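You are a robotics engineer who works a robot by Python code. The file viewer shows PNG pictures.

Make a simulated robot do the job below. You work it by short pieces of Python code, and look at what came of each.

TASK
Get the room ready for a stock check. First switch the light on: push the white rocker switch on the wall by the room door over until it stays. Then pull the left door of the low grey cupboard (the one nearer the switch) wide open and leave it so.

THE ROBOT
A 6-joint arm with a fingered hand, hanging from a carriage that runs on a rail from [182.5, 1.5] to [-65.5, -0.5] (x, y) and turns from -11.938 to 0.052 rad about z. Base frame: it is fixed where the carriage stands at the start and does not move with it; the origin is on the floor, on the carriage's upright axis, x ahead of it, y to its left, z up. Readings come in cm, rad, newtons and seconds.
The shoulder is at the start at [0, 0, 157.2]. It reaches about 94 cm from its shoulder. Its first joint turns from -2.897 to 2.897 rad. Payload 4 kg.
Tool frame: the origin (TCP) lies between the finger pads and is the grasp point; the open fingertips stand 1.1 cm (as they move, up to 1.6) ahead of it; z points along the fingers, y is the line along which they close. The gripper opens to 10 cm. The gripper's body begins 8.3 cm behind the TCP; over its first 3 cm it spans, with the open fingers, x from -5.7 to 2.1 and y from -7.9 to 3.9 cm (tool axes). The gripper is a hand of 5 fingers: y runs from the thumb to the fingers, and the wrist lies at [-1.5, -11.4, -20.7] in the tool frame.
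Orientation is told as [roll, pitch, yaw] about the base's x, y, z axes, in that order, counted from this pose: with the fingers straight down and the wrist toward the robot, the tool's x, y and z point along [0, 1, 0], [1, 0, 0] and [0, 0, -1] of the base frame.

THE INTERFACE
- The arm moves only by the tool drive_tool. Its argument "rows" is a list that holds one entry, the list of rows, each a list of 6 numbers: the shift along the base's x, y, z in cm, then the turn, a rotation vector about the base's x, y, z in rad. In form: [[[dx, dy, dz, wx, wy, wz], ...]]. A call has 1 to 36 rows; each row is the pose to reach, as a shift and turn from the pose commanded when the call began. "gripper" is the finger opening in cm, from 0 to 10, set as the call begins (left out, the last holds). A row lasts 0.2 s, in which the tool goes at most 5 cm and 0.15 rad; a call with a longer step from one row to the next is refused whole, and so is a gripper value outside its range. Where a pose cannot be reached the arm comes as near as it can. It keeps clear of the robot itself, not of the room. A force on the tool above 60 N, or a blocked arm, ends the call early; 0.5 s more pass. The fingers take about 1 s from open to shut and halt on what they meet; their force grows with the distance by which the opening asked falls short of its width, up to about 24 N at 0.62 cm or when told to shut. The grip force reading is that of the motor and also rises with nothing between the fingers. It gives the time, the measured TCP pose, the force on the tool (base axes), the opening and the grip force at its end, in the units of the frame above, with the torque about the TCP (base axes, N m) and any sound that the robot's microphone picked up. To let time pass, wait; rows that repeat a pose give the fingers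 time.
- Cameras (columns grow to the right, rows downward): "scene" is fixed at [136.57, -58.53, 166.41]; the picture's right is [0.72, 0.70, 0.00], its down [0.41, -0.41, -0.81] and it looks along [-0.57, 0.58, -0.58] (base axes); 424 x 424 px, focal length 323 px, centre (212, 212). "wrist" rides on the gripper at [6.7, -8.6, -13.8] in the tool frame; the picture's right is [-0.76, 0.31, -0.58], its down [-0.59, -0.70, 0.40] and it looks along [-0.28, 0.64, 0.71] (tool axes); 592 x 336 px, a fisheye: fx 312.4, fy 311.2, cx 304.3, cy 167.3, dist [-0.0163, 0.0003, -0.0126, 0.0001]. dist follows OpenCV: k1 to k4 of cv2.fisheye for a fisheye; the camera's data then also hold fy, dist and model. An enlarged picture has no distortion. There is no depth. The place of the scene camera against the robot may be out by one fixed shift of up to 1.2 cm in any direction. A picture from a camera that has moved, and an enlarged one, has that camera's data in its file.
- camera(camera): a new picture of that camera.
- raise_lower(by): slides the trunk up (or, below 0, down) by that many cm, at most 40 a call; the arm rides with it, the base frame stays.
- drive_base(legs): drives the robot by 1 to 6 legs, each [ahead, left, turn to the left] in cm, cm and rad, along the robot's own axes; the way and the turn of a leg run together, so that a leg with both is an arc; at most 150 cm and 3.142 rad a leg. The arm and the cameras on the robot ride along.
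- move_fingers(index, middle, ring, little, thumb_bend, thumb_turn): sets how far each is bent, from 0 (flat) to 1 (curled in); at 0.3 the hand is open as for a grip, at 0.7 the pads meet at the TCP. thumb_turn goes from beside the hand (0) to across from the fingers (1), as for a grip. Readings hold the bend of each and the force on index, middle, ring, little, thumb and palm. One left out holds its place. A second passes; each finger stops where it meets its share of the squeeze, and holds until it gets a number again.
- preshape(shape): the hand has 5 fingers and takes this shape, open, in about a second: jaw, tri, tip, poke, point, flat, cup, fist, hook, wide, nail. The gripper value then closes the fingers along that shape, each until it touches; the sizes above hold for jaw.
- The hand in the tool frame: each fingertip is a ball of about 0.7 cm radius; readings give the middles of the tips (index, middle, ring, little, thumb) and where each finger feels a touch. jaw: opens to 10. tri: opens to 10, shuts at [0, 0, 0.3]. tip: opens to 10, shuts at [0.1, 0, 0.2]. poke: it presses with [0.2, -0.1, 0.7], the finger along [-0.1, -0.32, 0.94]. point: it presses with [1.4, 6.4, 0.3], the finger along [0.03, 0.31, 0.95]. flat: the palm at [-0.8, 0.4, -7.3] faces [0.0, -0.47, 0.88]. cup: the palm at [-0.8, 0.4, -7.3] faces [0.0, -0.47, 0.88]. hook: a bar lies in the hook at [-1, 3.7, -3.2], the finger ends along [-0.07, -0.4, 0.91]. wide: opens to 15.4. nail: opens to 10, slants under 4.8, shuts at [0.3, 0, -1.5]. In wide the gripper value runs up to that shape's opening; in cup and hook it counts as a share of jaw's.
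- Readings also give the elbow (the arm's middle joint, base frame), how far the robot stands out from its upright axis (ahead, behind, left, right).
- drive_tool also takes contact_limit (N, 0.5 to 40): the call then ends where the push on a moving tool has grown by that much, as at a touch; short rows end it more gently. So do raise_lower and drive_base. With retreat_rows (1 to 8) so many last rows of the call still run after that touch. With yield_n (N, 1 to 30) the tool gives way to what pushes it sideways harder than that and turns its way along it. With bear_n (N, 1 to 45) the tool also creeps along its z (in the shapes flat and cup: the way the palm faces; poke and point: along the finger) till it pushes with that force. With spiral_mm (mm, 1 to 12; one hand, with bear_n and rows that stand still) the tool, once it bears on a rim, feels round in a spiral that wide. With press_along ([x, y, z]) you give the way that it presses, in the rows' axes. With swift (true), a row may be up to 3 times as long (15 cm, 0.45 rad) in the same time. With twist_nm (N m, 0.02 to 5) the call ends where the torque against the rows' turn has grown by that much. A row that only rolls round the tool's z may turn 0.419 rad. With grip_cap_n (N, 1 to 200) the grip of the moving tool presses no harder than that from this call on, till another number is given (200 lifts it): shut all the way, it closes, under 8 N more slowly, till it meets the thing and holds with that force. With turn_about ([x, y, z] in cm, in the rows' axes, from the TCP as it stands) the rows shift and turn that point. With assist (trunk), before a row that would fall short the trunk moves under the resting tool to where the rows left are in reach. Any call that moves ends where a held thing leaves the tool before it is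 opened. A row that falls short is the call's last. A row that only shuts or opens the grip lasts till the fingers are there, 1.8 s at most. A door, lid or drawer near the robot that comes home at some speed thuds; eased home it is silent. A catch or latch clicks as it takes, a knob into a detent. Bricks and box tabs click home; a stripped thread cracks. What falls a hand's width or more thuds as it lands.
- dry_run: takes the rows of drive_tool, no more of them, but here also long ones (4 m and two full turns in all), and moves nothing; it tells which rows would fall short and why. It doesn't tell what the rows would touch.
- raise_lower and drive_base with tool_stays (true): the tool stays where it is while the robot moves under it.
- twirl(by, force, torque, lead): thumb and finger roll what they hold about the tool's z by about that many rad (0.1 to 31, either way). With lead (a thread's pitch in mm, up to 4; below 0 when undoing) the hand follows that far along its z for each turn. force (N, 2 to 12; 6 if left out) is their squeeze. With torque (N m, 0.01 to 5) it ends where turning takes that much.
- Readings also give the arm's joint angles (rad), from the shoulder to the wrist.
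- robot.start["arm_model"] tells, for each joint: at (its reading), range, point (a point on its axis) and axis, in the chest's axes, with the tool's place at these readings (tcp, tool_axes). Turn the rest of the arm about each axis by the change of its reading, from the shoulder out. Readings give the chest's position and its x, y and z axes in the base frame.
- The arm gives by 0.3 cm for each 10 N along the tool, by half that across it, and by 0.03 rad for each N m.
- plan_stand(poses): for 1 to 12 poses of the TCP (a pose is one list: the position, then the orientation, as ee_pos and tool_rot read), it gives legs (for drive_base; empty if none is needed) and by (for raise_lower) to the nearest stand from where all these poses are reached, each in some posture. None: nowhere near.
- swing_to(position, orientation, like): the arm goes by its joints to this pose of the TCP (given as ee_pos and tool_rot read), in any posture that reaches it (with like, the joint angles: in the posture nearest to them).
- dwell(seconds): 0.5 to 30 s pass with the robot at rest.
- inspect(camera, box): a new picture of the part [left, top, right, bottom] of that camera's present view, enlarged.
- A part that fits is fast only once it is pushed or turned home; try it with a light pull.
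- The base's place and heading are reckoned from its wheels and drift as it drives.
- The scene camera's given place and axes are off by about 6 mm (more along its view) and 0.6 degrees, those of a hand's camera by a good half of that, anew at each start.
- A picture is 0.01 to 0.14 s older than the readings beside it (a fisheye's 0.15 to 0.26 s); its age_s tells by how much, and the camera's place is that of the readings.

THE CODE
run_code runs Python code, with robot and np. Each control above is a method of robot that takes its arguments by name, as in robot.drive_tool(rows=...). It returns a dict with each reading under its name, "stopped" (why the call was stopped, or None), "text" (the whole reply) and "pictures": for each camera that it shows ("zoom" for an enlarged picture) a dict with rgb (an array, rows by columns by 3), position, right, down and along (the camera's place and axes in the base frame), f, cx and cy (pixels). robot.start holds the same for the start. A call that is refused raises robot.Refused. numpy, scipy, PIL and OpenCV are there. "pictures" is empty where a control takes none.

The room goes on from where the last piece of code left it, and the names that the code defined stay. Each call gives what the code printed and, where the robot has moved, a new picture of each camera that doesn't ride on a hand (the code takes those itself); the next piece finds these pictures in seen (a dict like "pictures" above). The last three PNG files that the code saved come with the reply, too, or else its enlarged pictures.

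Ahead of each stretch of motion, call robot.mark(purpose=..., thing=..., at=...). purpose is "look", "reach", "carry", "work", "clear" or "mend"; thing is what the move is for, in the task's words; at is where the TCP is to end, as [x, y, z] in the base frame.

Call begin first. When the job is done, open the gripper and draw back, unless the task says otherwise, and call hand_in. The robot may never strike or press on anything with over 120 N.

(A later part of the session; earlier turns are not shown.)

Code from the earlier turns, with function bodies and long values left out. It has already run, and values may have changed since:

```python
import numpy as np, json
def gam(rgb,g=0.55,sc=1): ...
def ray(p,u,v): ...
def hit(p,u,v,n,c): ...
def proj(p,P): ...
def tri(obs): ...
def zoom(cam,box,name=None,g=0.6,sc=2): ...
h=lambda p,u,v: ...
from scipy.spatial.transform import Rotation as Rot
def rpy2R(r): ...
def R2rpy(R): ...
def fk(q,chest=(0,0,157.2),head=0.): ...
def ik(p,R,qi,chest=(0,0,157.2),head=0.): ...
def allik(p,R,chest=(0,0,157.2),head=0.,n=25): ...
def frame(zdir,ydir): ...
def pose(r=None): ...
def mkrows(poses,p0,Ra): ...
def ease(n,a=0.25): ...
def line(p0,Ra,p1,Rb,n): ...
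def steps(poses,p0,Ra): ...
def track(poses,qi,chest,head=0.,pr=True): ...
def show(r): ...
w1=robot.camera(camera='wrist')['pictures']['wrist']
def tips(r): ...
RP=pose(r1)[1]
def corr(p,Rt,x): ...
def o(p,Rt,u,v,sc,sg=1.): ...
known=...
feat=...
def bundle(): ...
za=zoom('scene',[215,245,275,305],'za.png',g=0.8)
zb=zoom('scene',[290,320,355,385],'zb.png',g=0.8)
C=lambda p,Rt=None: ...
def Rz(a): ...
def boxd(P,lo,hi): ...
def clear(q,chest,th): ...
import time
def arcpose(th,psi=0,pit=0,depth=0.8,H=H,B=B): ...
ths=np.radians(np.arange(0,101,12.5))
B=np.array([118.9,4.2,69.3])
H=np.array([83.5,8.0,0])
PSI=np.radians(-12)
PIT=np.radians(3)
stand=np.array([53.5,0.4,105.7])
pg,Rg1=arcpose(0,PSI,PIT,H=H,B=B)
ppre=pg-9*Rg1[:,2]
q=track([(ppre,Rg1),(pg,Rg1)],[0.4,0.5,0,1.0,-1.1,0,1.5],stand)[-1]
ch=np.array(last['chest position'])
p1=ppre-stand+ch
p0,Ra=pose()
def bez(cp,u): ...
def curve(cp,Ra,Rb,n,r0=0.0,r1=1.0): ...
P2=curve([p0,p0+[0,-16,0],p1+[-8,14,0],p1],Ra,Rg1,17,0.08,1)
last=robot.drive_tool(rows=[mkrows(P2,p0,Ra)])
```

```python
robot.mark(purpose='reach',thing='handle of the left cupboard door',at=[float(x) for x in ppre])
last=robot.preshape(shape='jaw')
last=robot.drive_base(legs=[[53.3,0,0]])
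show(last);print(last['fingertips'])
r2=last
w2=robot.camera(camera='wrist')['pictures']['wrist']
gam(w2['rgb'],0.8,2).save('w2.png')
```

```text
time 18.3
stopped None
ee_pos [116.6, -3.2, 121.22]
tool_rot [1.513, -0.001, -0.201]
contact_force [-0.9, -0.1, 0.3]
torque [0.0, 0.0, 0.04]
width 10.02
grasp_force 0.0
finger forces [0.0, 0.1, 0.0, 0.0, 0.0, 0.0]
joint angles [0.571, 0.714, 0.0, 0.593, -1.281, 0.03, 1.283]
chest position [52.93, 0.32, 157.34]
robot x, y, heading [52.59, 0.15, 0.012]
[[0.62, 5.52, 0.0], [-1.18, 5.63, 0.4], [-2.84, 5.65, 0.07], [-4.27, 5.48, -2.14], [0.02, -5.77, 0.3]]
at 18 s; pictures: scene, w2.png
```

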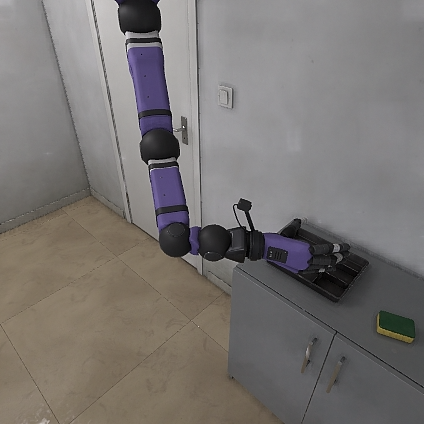

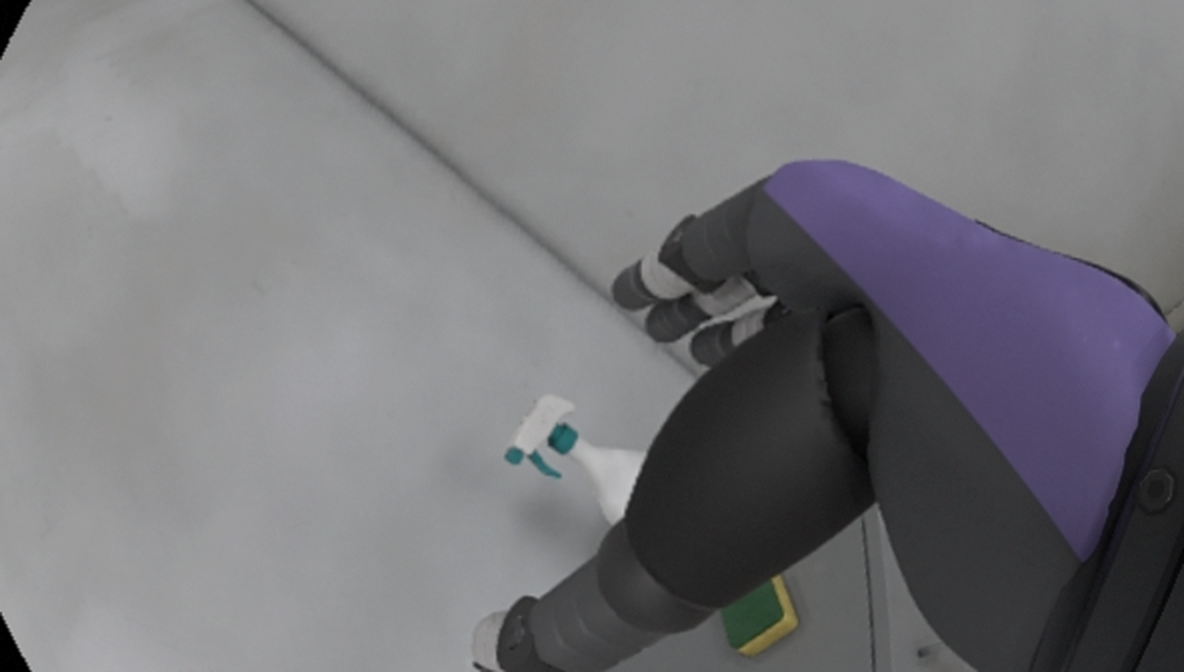

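```python
last=robot.raise_lower(by=-40)
r3=last;show(last)
w3=robot.camera(camera='wrist')['pictures']['wrist']
gam(w3['rgb'],0.8,2).save('w3.png')
assert last['stopped'] is None
last=robot.raise_lower(by=-11.6)
r4=last;show(last)
w4=robot.camera(camera='wrist')['pictures']['wrist']
gam(w4['rgb'],0.8,2).save('w4.png')
ze=zoom('scene',[260,310,360,410],'ze.png',g=0.8)
```

```text
time 23.6
stopped None
ee_pos [116.52, -3.07, 81.25]
tool_rot [1.513, 0.0, -0.202]
contact_force [0.6, -0.6, -0.3]
torque [0.0, -0.01, -0.02]
width 10.02
grasp_force 0.0
finger forces [0.0, 0.0, 0.0, 0.1, 0.0, 0.0]
joint angles [0.571, 0.714, 0.0, 0.595, -1.281, 0.03, 1.286]
chest position [52.95, 0.51, 117.26]
robot x, y, heading [52.58, 0.15, 0.012]
time 25.6
stopped None
ee_pos [116.59, -3.11, 69.73]
tool_rot [1.513, 0.0, -0.202]
contact_force [0.1, 1.0, -0.1]
torque [-0.02, -0.03, 0.03]
width 10.02
grasp_force 0.0
finger forces [0.1, 0.1, 0.0, 0.0, 0.0, 0.0]
joint angles [0.571, 0.712, 0.0, 0.597, -1.281, 0.03, 1.285]
chest position [52.85, 0.38, 105.64]
robot x, y, heading [52.58, 0.15, 0.012]
at 26 s; pictures: scene, w3.png, w4.png, ze.png
```

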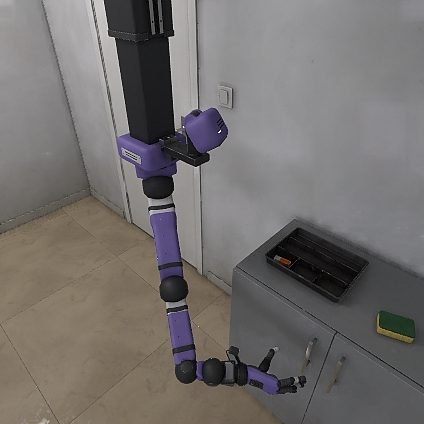

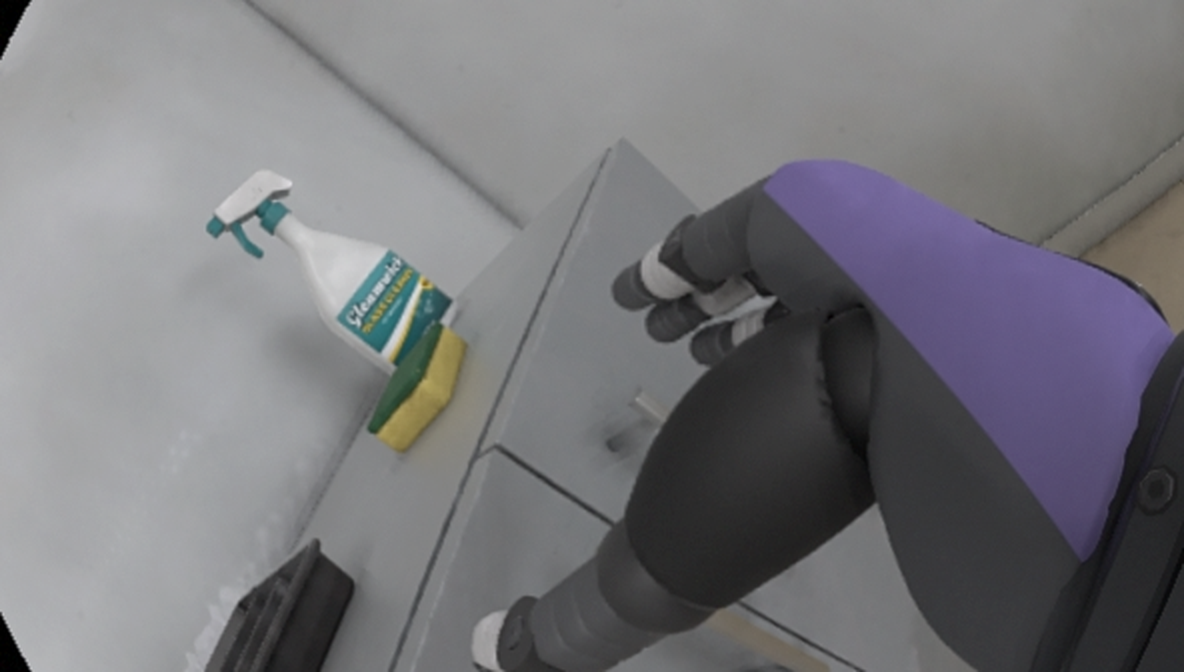

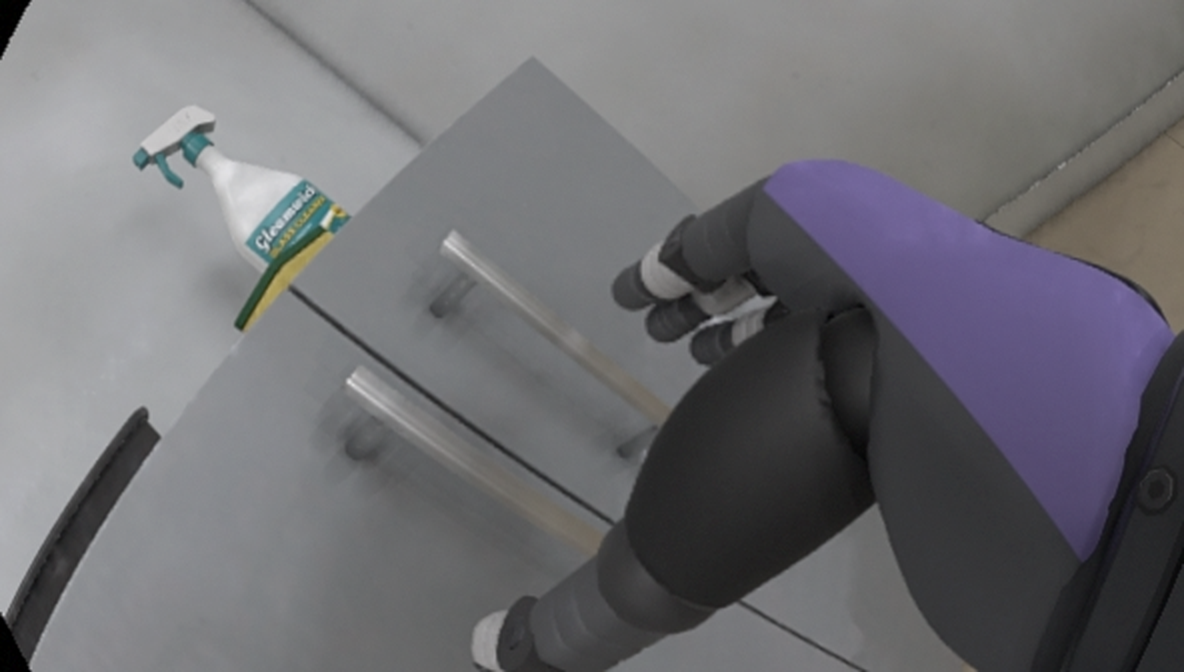

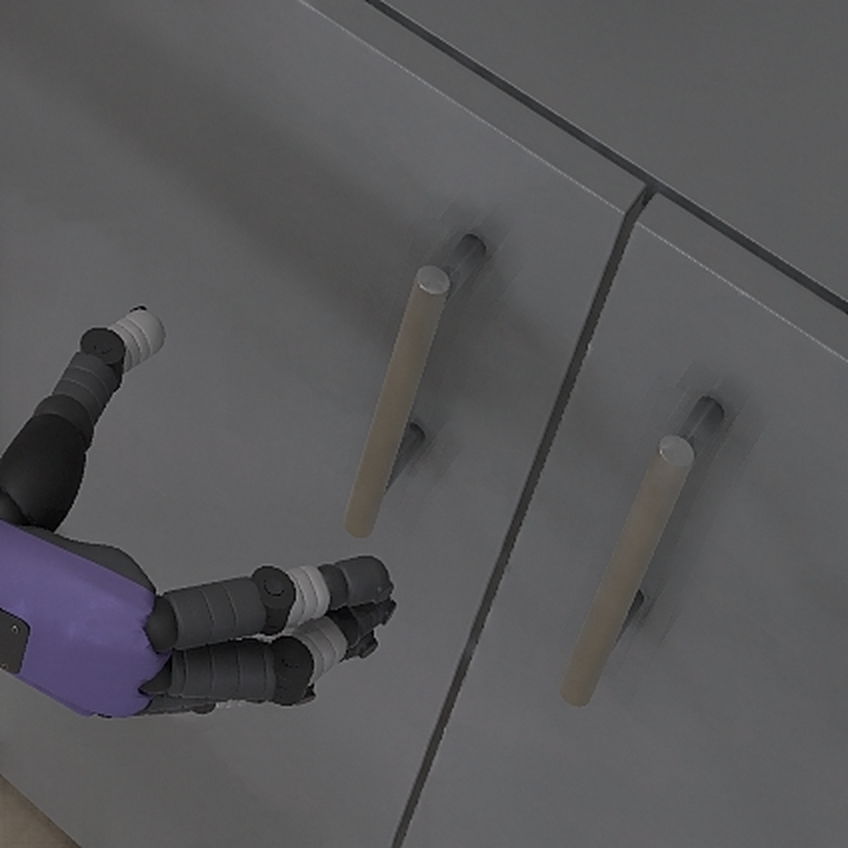

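```python
R4=pose(r4)[1];R3=pose(r3)[1]
for t in tips(r4): print(t,(proj(C(ze),t)+.5)*2)
for P_ in ([118.85,4.2,75.6],[128.17,4.3,75.66],[118.8,7.9,73.56],[123.3,7.9,80.5]): print(P_,(proj(C(w4,R4),P_)+.5)*2)
known.append((tips(r4)[0],o(ze,None,368,577,2,3)))
feat['Ltop']=[o(zb,None,274,301,2,2),o(w4,R4,353,377,2,0.8)]
feat['Rtop']=[o(zb,None,649,564,2,2),o(w4,R4,448,239,2,0.8),o(w3,R3,638,397,2,1)]
feat['Lupost']=[o(zb,None,335,248,2,3),o(w4,R4,360,446,2,2)]
feat['doorTR']=[o(zb,None,571,196,2,3),o(w4,R4,289,290,2,1),o(w3,R3,497,451,2,1)]
feat['far']=[o(w4,R4,533,57,2,1),o(w3,R3,622,138,2,1),o(w1,RP,919,60,2,1.5)]
cx_,F=bundle()
```

```text
[122.    -4.18  70.35] [361.75 582.06]
[122.17  -3.92  68.53] [361.38 606.33]
[122.11  -4.34  66.89] [345.8  636.86]
[121.48  -6.54  65.59] [291.02 687.83]
[111.    -1.66  69.73] [140.58 338.84]
[118.85, 4.2, 75.6] [342.8 377. ]
[128.17, 4.3, 75.66] [439.27 241.6 ]
[118.8, 7.9, 73.56] [350.21 450.45]
[123.3, 7.9, 80.5] [273.9  279.26]
cost 16.832361971277987 scene [ 0.46 -0.18 -0.71] [-0.05  0.01 -0.22] wrist [-0.65  0.33  0.96] [ 0.1  -0.15  0.44]
[ 0.6 -0.2 -0.9 -0.1  0.  -0.5 -1.9  0.9  2.7  0.4 -0.5  1.5 -0.2  1.8
  2.5 -0.2 -0.2 -0.3 -0.6  0.2 -0.   0.2  1.  -1.6  0.  -0.2  0.1  0.
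  0.1 -0.7  0.5  0.1  0.   0.4 -0.2 -0.1  0.   0.4 -0.2 -0.1  0.1 -0.5
  0.3  0.1  0.  -0.1  0.1  0.   0.1 -0.1  0.1  0.1  0.1 -0.1  0.1  0.1
  0.  -0.   0.   0.1 -0.  -0.1  0.2 -0.1 -0.  -0.4  0.8 -0.7 -0.3  0.1
  0.2 -0.1  1.3 -0.2  0.   0.2 -0.1  0.1 -0.4 -0.3  1.   0.5 -1.  -2.5
  0.1  0.5 -0.6  0.2 -0.4  1.3  0.   0.8 -0.7 -0.8 -0.   0.3 -0.1 -0.5
  0.7  0.7]
screwL [ 36.93  49.07 124.48]
screwR [ 43.08  49.19 124.47]
TL [ 37.88  48.73 127.19]
TR [ 42.13  48.88 127.22]
BR [ 42.2   48.21 121.8 ]
BL [ 37.89  48.07 121.81]
Lbot [118.79   3.61  58.62]
Rbot [128.12   3.69  58.67]
Lpost [118.82   7.32  60.52]
foot [84.67  9.18 -0.01]
tile [44.35 18.79  0.01]
topcorner [83.78  7.04 80.13]
Ltop [118.8    3.65  75.25]
Rtop [128.09   3.78  75.21]
Lupost [118.8    7.19  73.38]
doorTR [123.22   7.68  79.42]
far [163.16   8.25  79.57]
at 26 s; pictures: none, as the robot has not moved
```

```python
B=np.array([118.8,3.7,69.3]);H=np.array([83.6,7.6,0])
pg,Rg1=arcpose(0,PSI,PIT,depth=0.7,H=H,B=B)
p0,Ra=pose()
P3=curve([p0,pg-5*Rg1[:,2],pg],Ra,Rg1,8)
robot.mark(purpose='reach',thing='handle of the left cupboard door',at=[float(x) for x in pg])
last=robot.drive_tool(rows=[mkrows(P3,p0,Ra)],gripper=5.0,contact_limit=6)
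show(last);print(last['fingertips'],pg)
r5=last
w5=robot.camera(camera='wrist')['pictures']['wrist']
gam(w5['rgb'],0.8,2).save('w5.png')
zf=zoom('scene',[275,320,350,395],'zf.png',g=0.8)
```

```text
time 29.3
stopped None
ee_pos [119.05, 4.3, 69.3]
tool_rot [1.519, -0.004, -0.209]
contact_force [1.2, 0.2, 0.0]
torque [0.02, 0.01, 0.0]
width 5.26
grasp_force 0.1
finger forces [0.0, 0.0, 0.0, 0.0, 0.0, 0.0]
joint angles [0.414, 0.634, 0.0, 0.738, -1.119, 0.051, 1.358]
chest position [52.83, 0.39, 105.64]
robot x, y, heading [52.58, 0.15, 0.012]
[[0.66, 3.19, 0.4], [-1.09, 3.19, 0.29], [-2.68, 3.35, 0.16], [-4.27, 3.38, -1.24], [0.0, -3.25, 0.27]] [118.95   4.38  69.26]
at 29 s; pictures: scene, w5.png, zf.png
```

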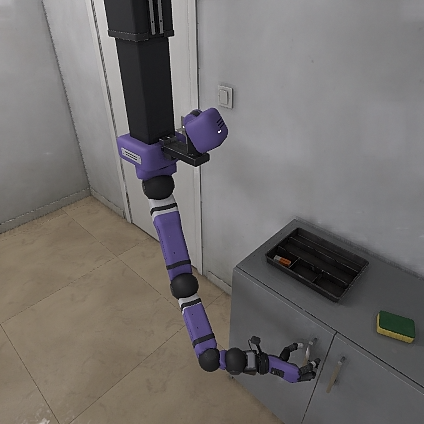

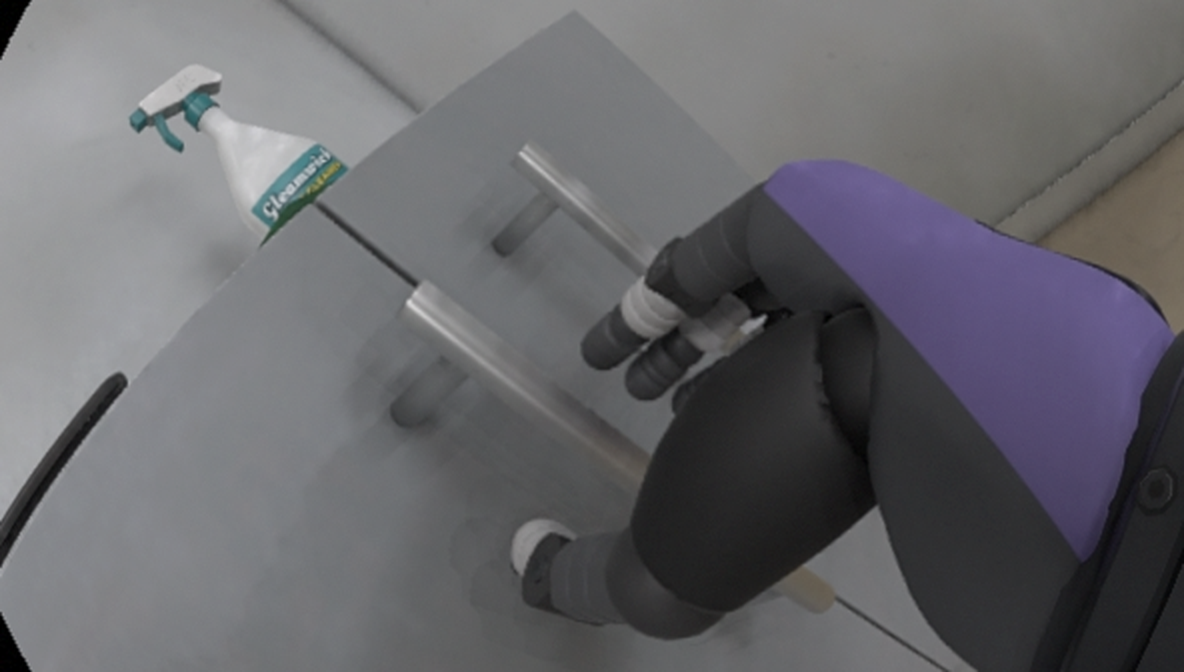

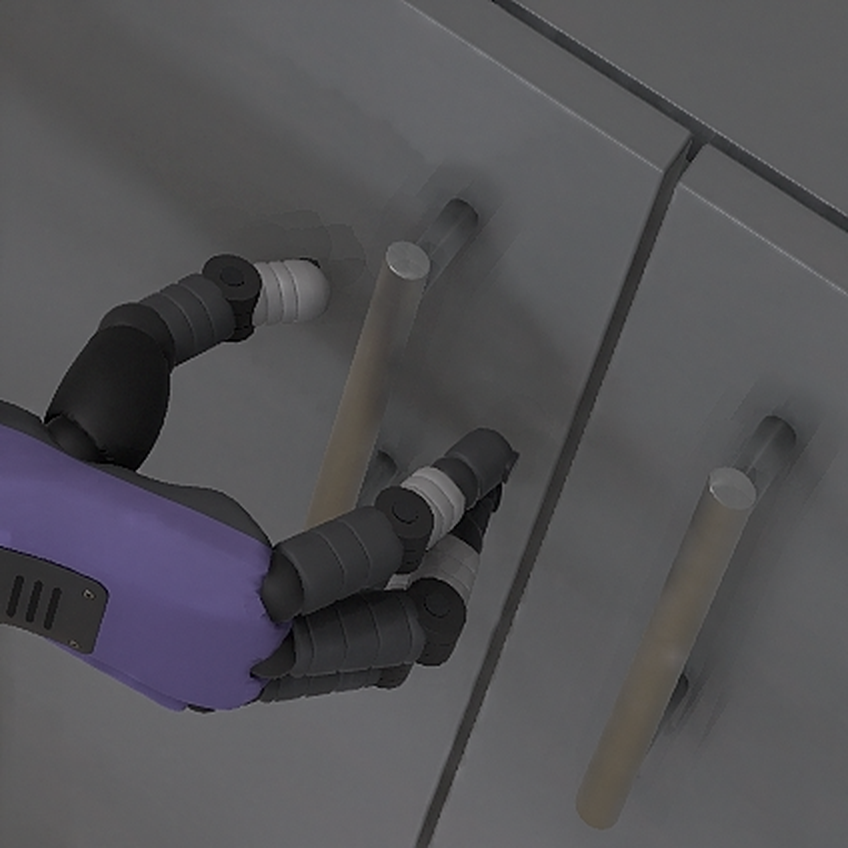

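```python
R5=pose(r5)[1]
X,e=tri([h(C(w5,R5),413,297),h(C(w4,R4),353,377),h(C(zf),407,260)])
p0,Ra=pose()
bt=Ra.T@(np.array([X[0],X[1],p0[2]])-p0)
print(X,e,'bar in tool',bt)
assert abs(bt[1])<0.7 and -1.5<bt[2]<0.2
last=robot.drive_tool(rows=[[[0]*6]],gripper=0)
print(last['text'])
w6=robot.camera(camera='wrist')['pictures']['wrist']
gam(w6['rgb'],0.8,2).save('w6.png')
zg=zoom('scene',[275,320,350,395],'zg.png',g=0.8)
```

```text
[118.76   3.77  75.23] [array([ 2.4, -2.2]), array([-0.9,  1.4]), array([ 0.3, -1. ])] bar in tool [-0.03 -0.18 -0.58]
time: 32.6
ee_pos: [119.3, 4.49, 69.29]
tool_rot: [1.52, -0.008, -0.211]
contact_force: [7.3, 0.6, -0.4]
mean force: [1.82, 0.24, 0.03]
torque: [-0.01, -0.04, 0.08]
width: 0.12
grasp_force: 24.2
shape: jaw
bend: [0.72, 0.71, 0.71, 0.73, 0.61, 1.0]
finger forces: [15.3, 7.3, 1.9, 1.1, 16.4, 0.1]
fingertips: [[0.56, 0.48, 0.06], [-0.85, 0.13, 0.53], [-2.79, 0.64, -0.11], [-4.24, 0.29, -1.32], [0.1, -1.29, 0.05]]
touch: [[0.7, 0.23, -0.52], [-0.95, 0.15, -0.34], [-2.83, 0.13, -0.36], [-4.32, -0.07, -0.96], [0.07, -0.84, -0.29]]
joint angles: [0.41, 0.635, 0.0, 0.735, -1.117, 0.052, 1.356]
elbow: [75.99, -9.47, 77.99]
joints allow a turn about the tool's z of: [1.222, -0.175]
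trunk travel left (down, up): [-0.9, 59.1]
robot x, y, heading: [52.59, 0.15, 0.012]
stands out: [69.7, 9.6, 9.8, 25.1]
chest position: [53.05, 0.42, 105.73]
chest axes: [[1.0, 0.0093, 0.0011], [-0.0093, 1.0, 0.0001], [-0.0011, -0.0001, 1.0]]
at 33 s; pictures: scene, w6.png, zg.png
```

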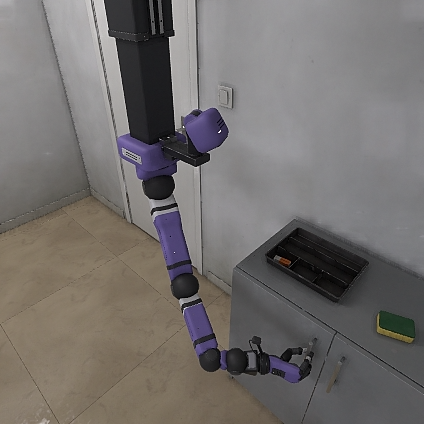

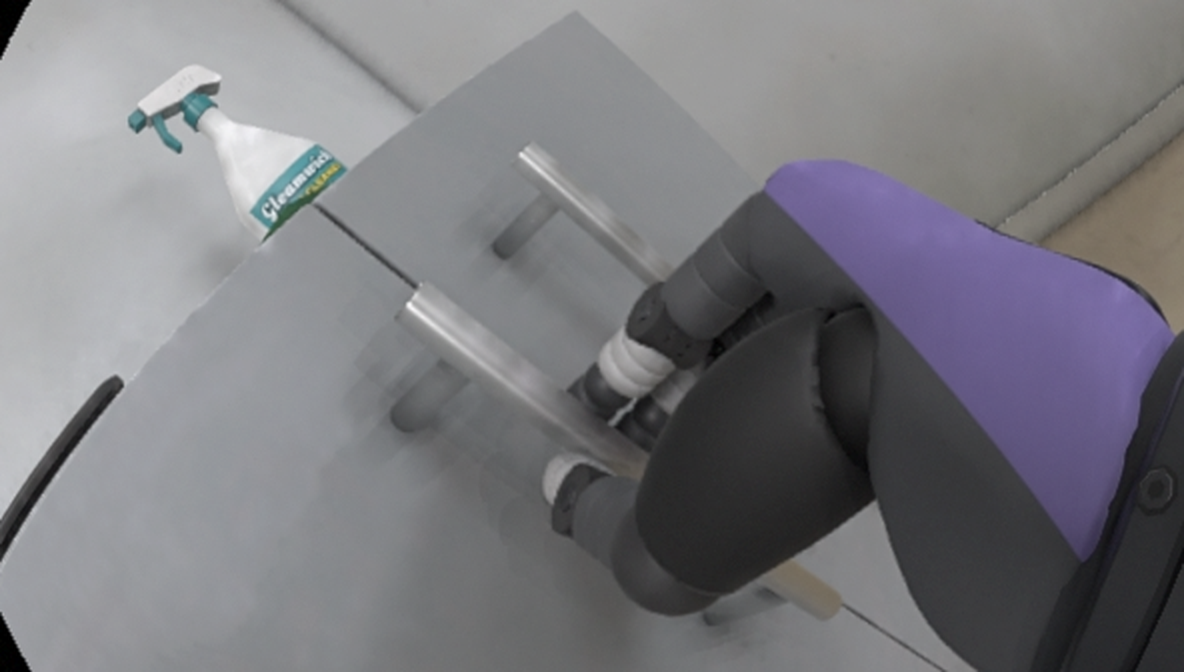

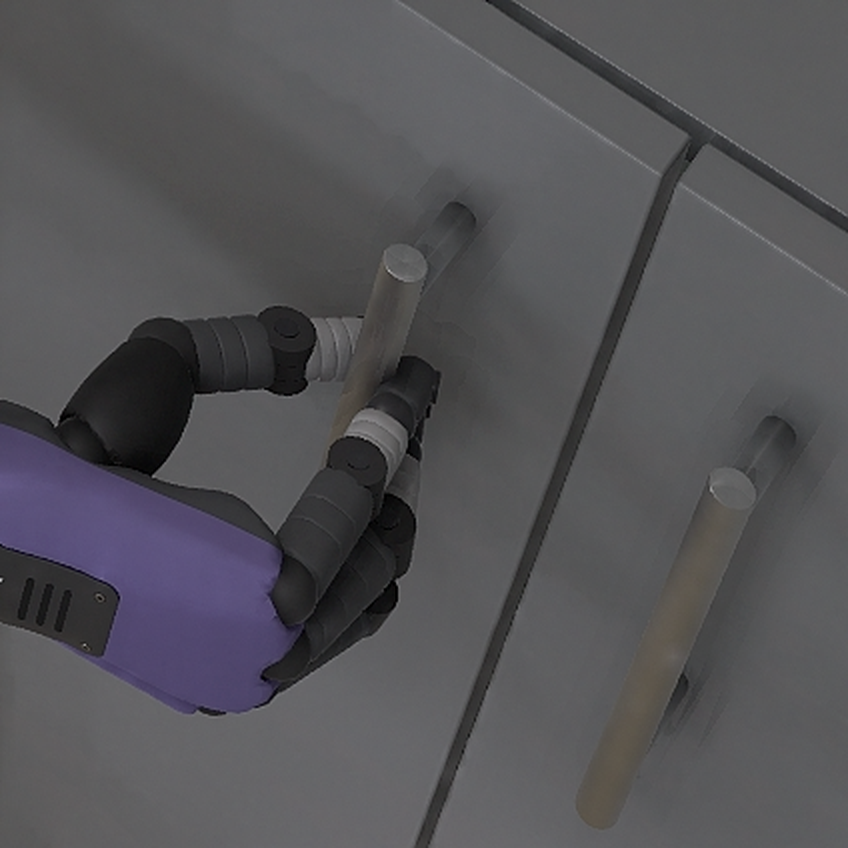

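```python
def arcfrom(p0,Ra,H,dth,n,a=0.25):
    return [(H+Rz(-dth*u)@(p0-H),Rz(-dth*u)@Ra) for u in ease(n,a)]
p0,Ra=pose();pgrip,Rgrip=p0.copy(),Ra.copy()
P4=arcfrom(p0,Ra,H,np.radians(25),13,0.35)
print(steps(P4,p0,Ra),P4[-1][0],R2rpy(P4[-1][1]))
robot.mark(purpose='work',thing='left cupboard door',at=[float(x) for x in P4[-1][0]])
last=robot.drive_tool(rows=[mkrows(P4,p0,Ra)],yield_n=8)
print(last['text'])
r6=last
w7=robot.camera(camera='wrist')['pictures']['wrist']
gam(w7['rgb'],0.8,2).save('w7.png')
zh=zoom('scene',[200,255,369,424],'zh.png',g=0.8)
```

```text
(np.float64(1.612953248537739), np.float64(0.04501409494081278)) [114.64 -10.31  69.29] [ 1.52 -0.01 -0.65]
time: 35.7
ee_pos: [114.81, -10.55, 69.3]
tool_rot: [1.518, -0.005, -0.635]
contact_force: [3.9, -2.9, -1.1]
torque: [-0.1, -0.04, 0.06]
width: 0.02
grasp_force: 23.5
shape: jaw
bend: [0.72, 0.72, 0.71, 0.73, 0.65, 1.0]
finger forces: [13.6, 6.7, 1.4, 2.2, 17.3, 0.0]
fingertips: [[0.61, 0.31, 0.13], [-0.87, -0.05, 0.49], [-2.87, 0.49, -0.12], [-4.23, 0.18, -1.28], [0.09, -1.34, 0.05]]
touch: [[0.68, 0.08, -0.61], [-0.93, 0.01, -0.31], [-2.8, 0.03, -0.37], [-4.23, -0.14, -1.03], [0.11, -0.96, -0.44]]
joint angles: [0.623, 0.312, 0.0, 1.297, -0.904, -0.063, 1.567]
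elbow: [65.12, -8.12, 71.43]
joints allow a turn about the tool's z of: [1.047, -0.524]
trunk travel left (down, up): [-0.9, 59.1]
robot x, y, heading: [52.58, 0.15, 0.012]
stands out: [63.1, 9.8, 9.8, 28.2]
chest position: [52.89, 0.33, 105.61]
chest axes: [[1.0, 0.0093, 0.0006], [-0.0093, 1.0, -0.0003], [-0.0006, 0.0003, 1.0]]
at 36 s; pictures: scene, w7.png, zh.png
```

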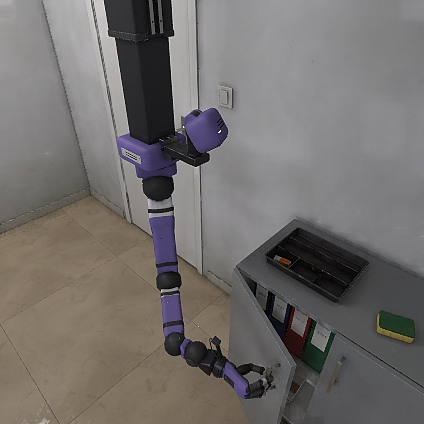

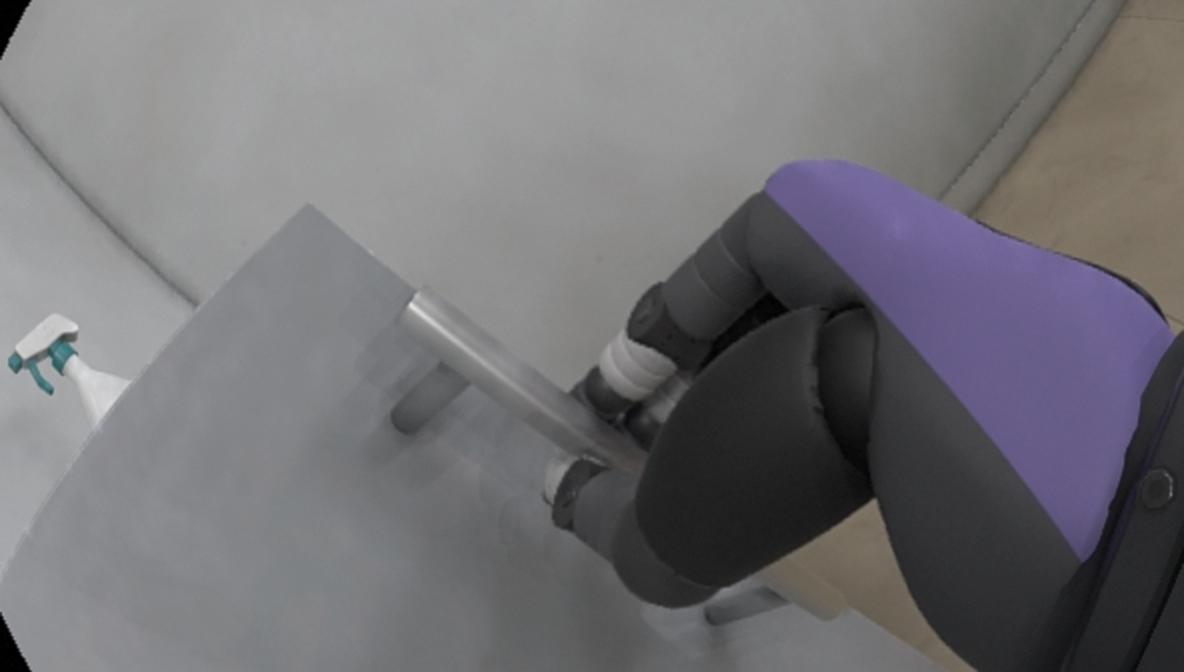

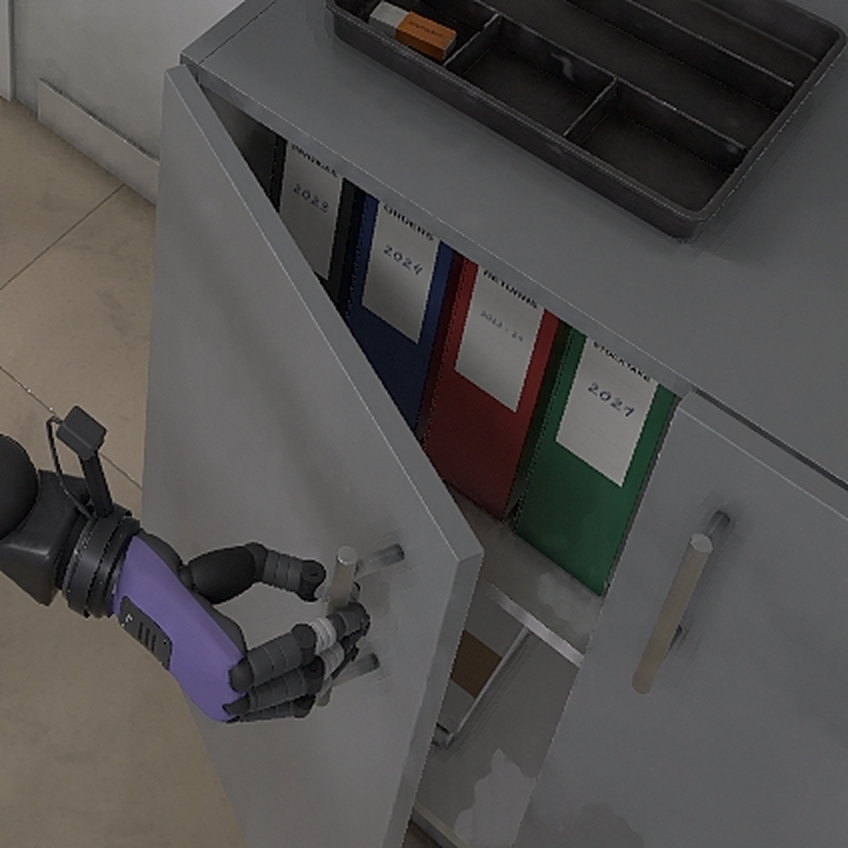

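```python
ZT=79.7
a0=hit(*h(C(za),254,336),[0,0,1],ZT);b0=hit(*h(C(zb),571,196),[0,0,1],ZT);a0b=hit(*h(C(za),297,303),[0,0,1],ZT)
a1=hit(*h(C(zh),166,70),[0,0,1],ZT);b1=hit(*h(C(zh),459,560),[0,0,1],ZT);a1b=hit(*h(C(zh),187,65),[0,0,1],ZT)
print(a0,a0b,b0,'|',a1,a1b,b1)
ang=lambda v:np.arctan2(v[1],v[0])
A0=ang(b0-a0);dth=A0-ang(b1-a1);print('closed dir',np.degrees(A0),'open',np.degrees(dth))
M=(np.eye(3)-Rz(-dth))[:2,:2]
for u,v in((a0,a1),(a0b,a1b),(b0,b1)): print(np.linalg.solve(M,(v-Rz(-dth)@u)[:2]))
p0,Ra=pose()
for Hh in ([83.6,7.6,0],[83.3,7.3,0],[83.6,7.0,0]): print(Hh,np.linalg.norm((p0-Hh)[:2]),np.linalg.norm((pgrip-Hh)[:2]))
H2=np.array([83.5,7.2,0])
P5=arcfrom(p0,Ra,H2,np.radians(58),20,0.25)
print(steps(P5,p0,Ra))
Q=track(P5[3::4],last['joint angles'],last['chest position'],0.009)
track(arcfrom(*P5[-1],H2,np.radians(15),5),Q[-1],last['chest position'],0.009)
print(robot.dry_run(rows=[mkrows(P5+arcfrom(*P5[-1],H2,np.radians(12),6),p0,Ra)])['text'])
```

```text
[83.55  7.39 79.7 ] [83.57  9.08 79.7 ] [123.2   7.7  79.7] | [83.6   7.36 79.7 ] [84.37  8.82 79.7 ] [119.48  -9.44  79.7 ]
closed dir 0.43890603327162986 open 25.522022752355607
[83.5   7.26]
[83.39  7.17]
[83.52  7.34]
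[83.6, 7.6, 0] 36.103830821673206 35.835207547885084
[83.3, 7.3, 0] 36.21467382153262 36.10950151968315
[83.6, 7.0, 0] 35.8059576048456 35.78812791974456
(np.float64(2.225803567699171), np.float64(0.061852563870203325))
[112.11 -14.64  69.3 ] [ 0.68  0.22  0.    1.43 -0.83 -0.09  1.59] 0.0 [ 62.  -7.  70.  82. -23.  68.  89. -22.  69.]
[105.92 -20.96  69.3 ] [ 0.8   0.05  0.    1.65 -0.7  -0.13  1.62] 0.0 [ 57.  -4.  69.  75. -21.  68.  82. -22.  69.]
[ 98.34 -25.59  69.3 ] [ 0.91 -0.14  0.    1.84 -0.57 -0.15  1.61] 0.0 [ 52.   1.  68.  68. -18.  68.  75. -21.  69.]
[ 89.89 -28.22  69.3 ] [ 1.01 -0.33  0.    2.   -0.41 -0.13  1.58] 0.0 [ 48.   7.  69.  62. -14.  68.  69. -18.  69.]
[ 85.04 -28.76  69.3 ] [ 1.05 -0.44  0.    2.08 -0.31 -0.1   1.56] 0.0 [ 47.  11.  70.  59. -11.  68.  65. -16.  69.]
[ 83.77 -28.79  69.3 ] [ 1.05 -0.47  0.    2.1  -0.29 -0.09  1.55] 0.0 [ 46.  12.  71.  59. -10.  68.  64. -15.  69.]
[ 81.48 -28.73  69.3 ] [ 1.06 -0.52  0.    2.13 -0.23 -0.07  1.54] 0.0 [ 45.  14.  72.  58.  -8.  69.  63. -14.  69.]
[ 79.18 -28.53  69.3 ] [ 1.06 -0.58  0.    2.15 -0.16 -0.04  1.54] 0.0 [ 44.  15.  72.  57.  -6.  69.  62. -13.  69.]
[ 76.92 -28.18  69.3 ] [ 1.03 -0.63  0.    2.18 -0.07 -0.01  1.53] 0.0 [ 43.  16.  73.  56.  -5.  69.  61. -11.  69.]
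[ 75.68 -27.93  69.3 ] [ 1.   -0.66  0.    2.19 -0.    0.    1.53] 0.0 [ 42.  17.  74.  56.  -4.  69.  60. -10.  69.]
every row is in reach
fingertips at the last pose, as now bent (base frame): [[77.3, -28.6, 69.9], [77.6, -28.3, 68.3], [76.9, -28.7, 66.5], [75.7, -28.0, 65.1], [77.7, -27.0, 69.4]]
at 36 s; pictures: scene
```

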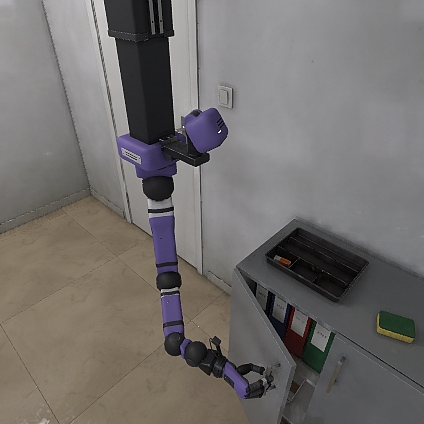

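```python
H2=np.array([83.5,7.25,0])
P5=arcfrom(p0,Ra,H2,np.radians(59),20,0.25)
robot.mark(purpose='work',thing='left cupboard door',at=[float(x) for x in arcfrom(p0,Ra,H2,np.radians(69),2)[-1][0]])
last=robot.drive_tool(rows=[mkrows(P5,p0,Ra)],yield_n=8)
show(last)
if last['stopped'] is None and np.linalg.norm(last['contact_force'])<13 and last['grasp_force']>15:
    p0,Ra=pose()
    P6=arcfrom(p0,Ra,H2,np.radians(10),12,0.15)
    last=robot.drive_tool(rows=[mkrows(P6,p0,Ra)],yield_n=8,contact_limit=8)
    print(last['text'])
w8=robot.camera(camera='wrist')['pictures']['wrist']
gam(w8['rgb'],0.8,2).save('w8.png')
zi=zoom('scene',[110,224,310,424],'zi.png',g=0.8)
```

```text
time 40.1
stopped None
ee_pos [84.03, -28.59, 69.35]
tool_rot [1.512, 0.0, -1.661]
contact_force [0.2, 0.6, 1.6]
torque [0.01, 0.05, -0.01]
width 0.02
grasp_force 23.8
finger forces [12.7, 5.6, 0.2, 2.3, 19.9, 0.1]
joint angles [1.086, -0.461, 0.0, 2.094, -0.339, -0.106, 1.557]
chest position [52.91, 0.49, 105.73]
robot x, y, heading [52.58, 0.15, 0.012]
time: 43.3
ee_pos: [77.85, -28.27, 69.35]
tool_rot: [1.513, -0.006, -1.838]
contact_force: [0.2, 1.1, 0.7]
torque: [-0.04, 0.09, 0.04]
width: 0.02
grasp_force: 24.0
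shape: jaw
bend: [0.73, 0.73, 0.72, 0.73, 0.64, 1.0]
finger forces: [12.2, 5.3, 0.1, 2.9, 19.1, 0.1]
fingertips: [[0.58, -0.03, 0.0], [-1.04, -0.21, 0.29], [-2.72, 0.44, -0.08], [-4.29, 0.16, -1.27], [0.09, -1.34, 0.05]]
touch: [[0.55, -0.08, -0.79], [-1.09, -0.21, -0.62], -, [-4.19, -0.19, -1.09], [0.11, -1.16, -0.57]]
joint angles: [1.091, -0.609, 0.0, 2.169, -0.169, -0.033, 1.531]
elbow: [44.2, 16.2, 73.16]
joints allow a turn about the tool's z of: [0.873, -1.222]
trunk travel left (down, up): [-0.9, 59.1]
robot x, y, heading: [52.58, 0.15, 0.012]
stands out: [32.3, 15.4, 23.9, 31.7]
chest position: [52.92, 0.47, 105.73]
chest axes: [[1.0, 0.0093, 0.0001], [-0.0093, 1.0, 0.0001], [-0.0001, -0.0001, 1.0]]
at 43 s; pictures: scene, w8.png, zi.png
```

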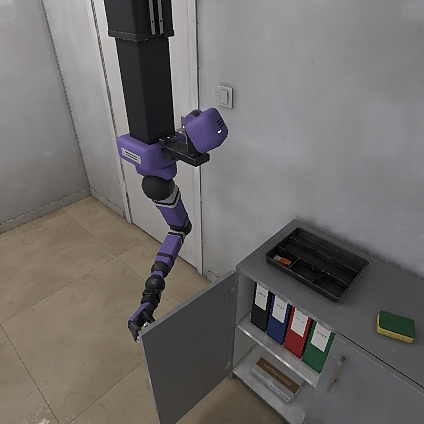

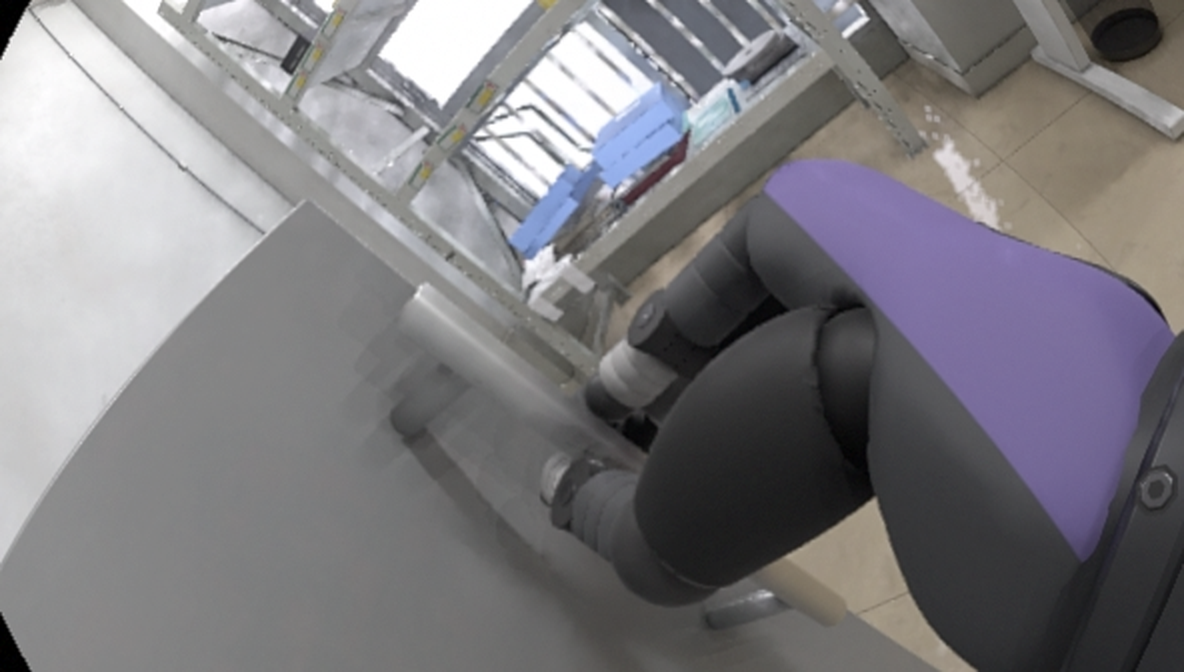

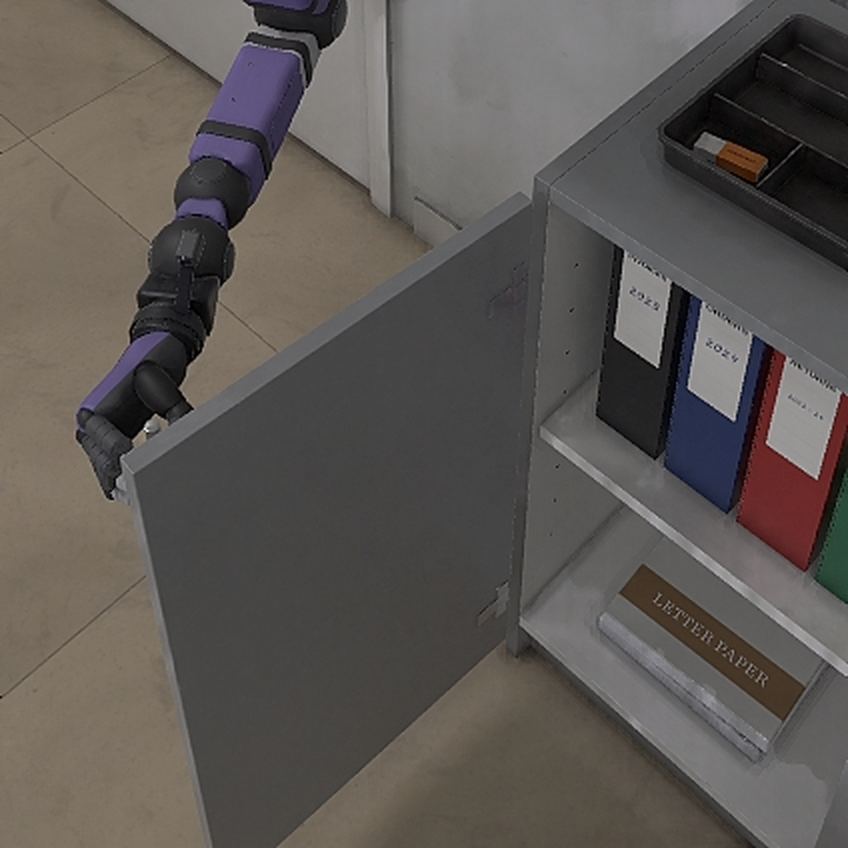

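```python
b2=hit(*h(C(zi),121,457),[0,0,1],ZT);print('door angle',np.degrees(A0-ang(b2-a0)),b2)
p0,Ra=pose()
robot.mark(purpose='clear',thing='left cupboard door',at=[float(x) for x in p0+[-25,-0.2,0]])
last=robot.drive_tool(rows=[[[0]*6]],gripper=6.0)
show(last);print(last['fingertips'])
assert last['width']>5 and max(last['finger forces'])<1
last=robot.drive_base(legs=[[-25,0,0]])
print(last['text'])
zj=zoom('scene',[110,224,310,424],'zj.png',g=0.8)
```

```text
door angle 95.06385452620589 [ 80.34 -32.27  79.7 ]
time 44.6
stopped None
ee_pos [77.83, -28.31, 69.35]
tool_rot [1.517, -0.004, -1.837]
contact_force [-1.1, 0.7, 0.1]
torque [-0.03, 0.02, -0.01]
width 6.28
grasp_force 0.0
finger forces [0.1, 0.0, 0.0, 0.1, 0.0, 0.0]
joint angles [1.091, -0.609, 0.0, 2.168, -0.168, -0.03, 1.534]
chest position [52.9, 0.46, 105.73]
robot x, y, heading [52.58, 0.15, 0.012]
[[0.56, 3.5, 0.47], [-1.1, 3.53, 0.44], [-2.66, 3.52, 0.14], [-4.14, 3.61, -1.3], [-0.01, -3.86, 0.32]]
time: 46.8
ee_pos: [52.17, -28.61, 69.33]
tool_rot: [1.516, 0.0, -1.846]
contact_force: [0.7, 0.4, -0.3]
torque: [-0.02, 0.0, 0.0]
width: 6.09
grasp_force: 0.0
shape: jaw
bend: [0.45, 0.46, 0.46, 0.46, 0.47, 1.0]
finger forces: [0.1, 0.0, 0.1, 0.0, 0.0, 0.0]
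fingertips: [[0.64, 3.57, 0.47], [-1.04, 3.67, 0.42], [-2.75, 3.73, 0.04], [-4.26, 3.82, -1.4], [-0.03, -3.78, 0.27]]
joint angles: [1.091, -0.609, 0.0, 2.168, -0.168, -0.03, 1.534]
elbow: [18.76, 16.2, 73.22]
trunk travel left (down, up): [-0.9, 59.1]
robot x, y, heading: [27.26, 0.37, 0.006]
stands out: [32.3, 15.5, 23.8, 34.3]
chest position: [27.38, 0.34, 105.61]
chest axes: [[1.0, 0.0031, -0.0001], [-0.0031, 1.0, 0.0], [0.0001, 0.0, 1.0]]
at 47 s; pictures: scene, zj.png
```

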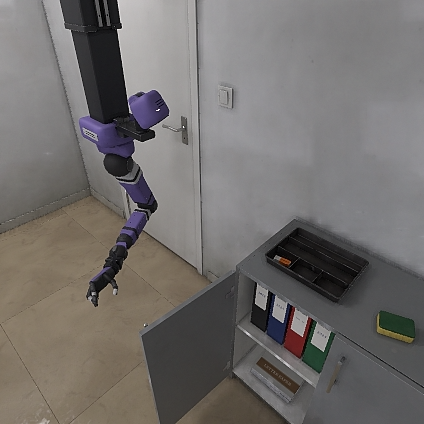

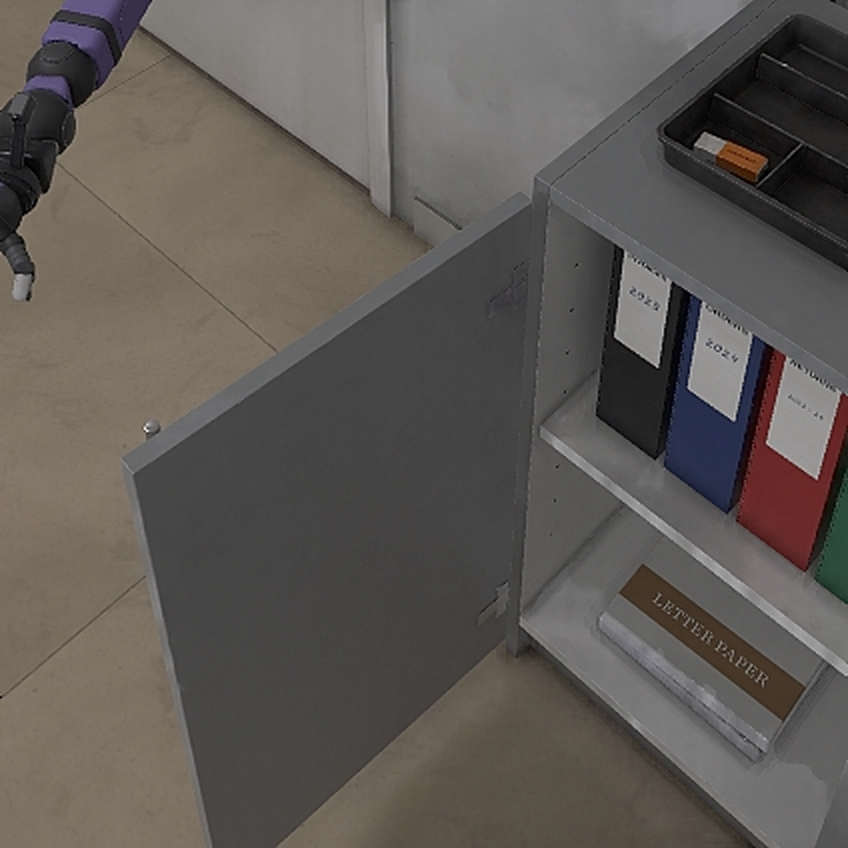

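```python
time.sleep(2)
zk=zoom('scene',[110,224,310,424],'zk.png',g=0.8)
zl=zoom('scene',[200,75,250,125],'zl.png',g=0.8)
print(np.abs(zk['rgb'].astype(float)-zj['rgb']).mean(), np.degrees(A0-ang(hit(*h(C(zk),122,458),[0,0,1],ZT)-a0)))
```

```text
0.7977575798030141 94.89462511682278
at 47 s; pictures: zk.png, zl.png
```

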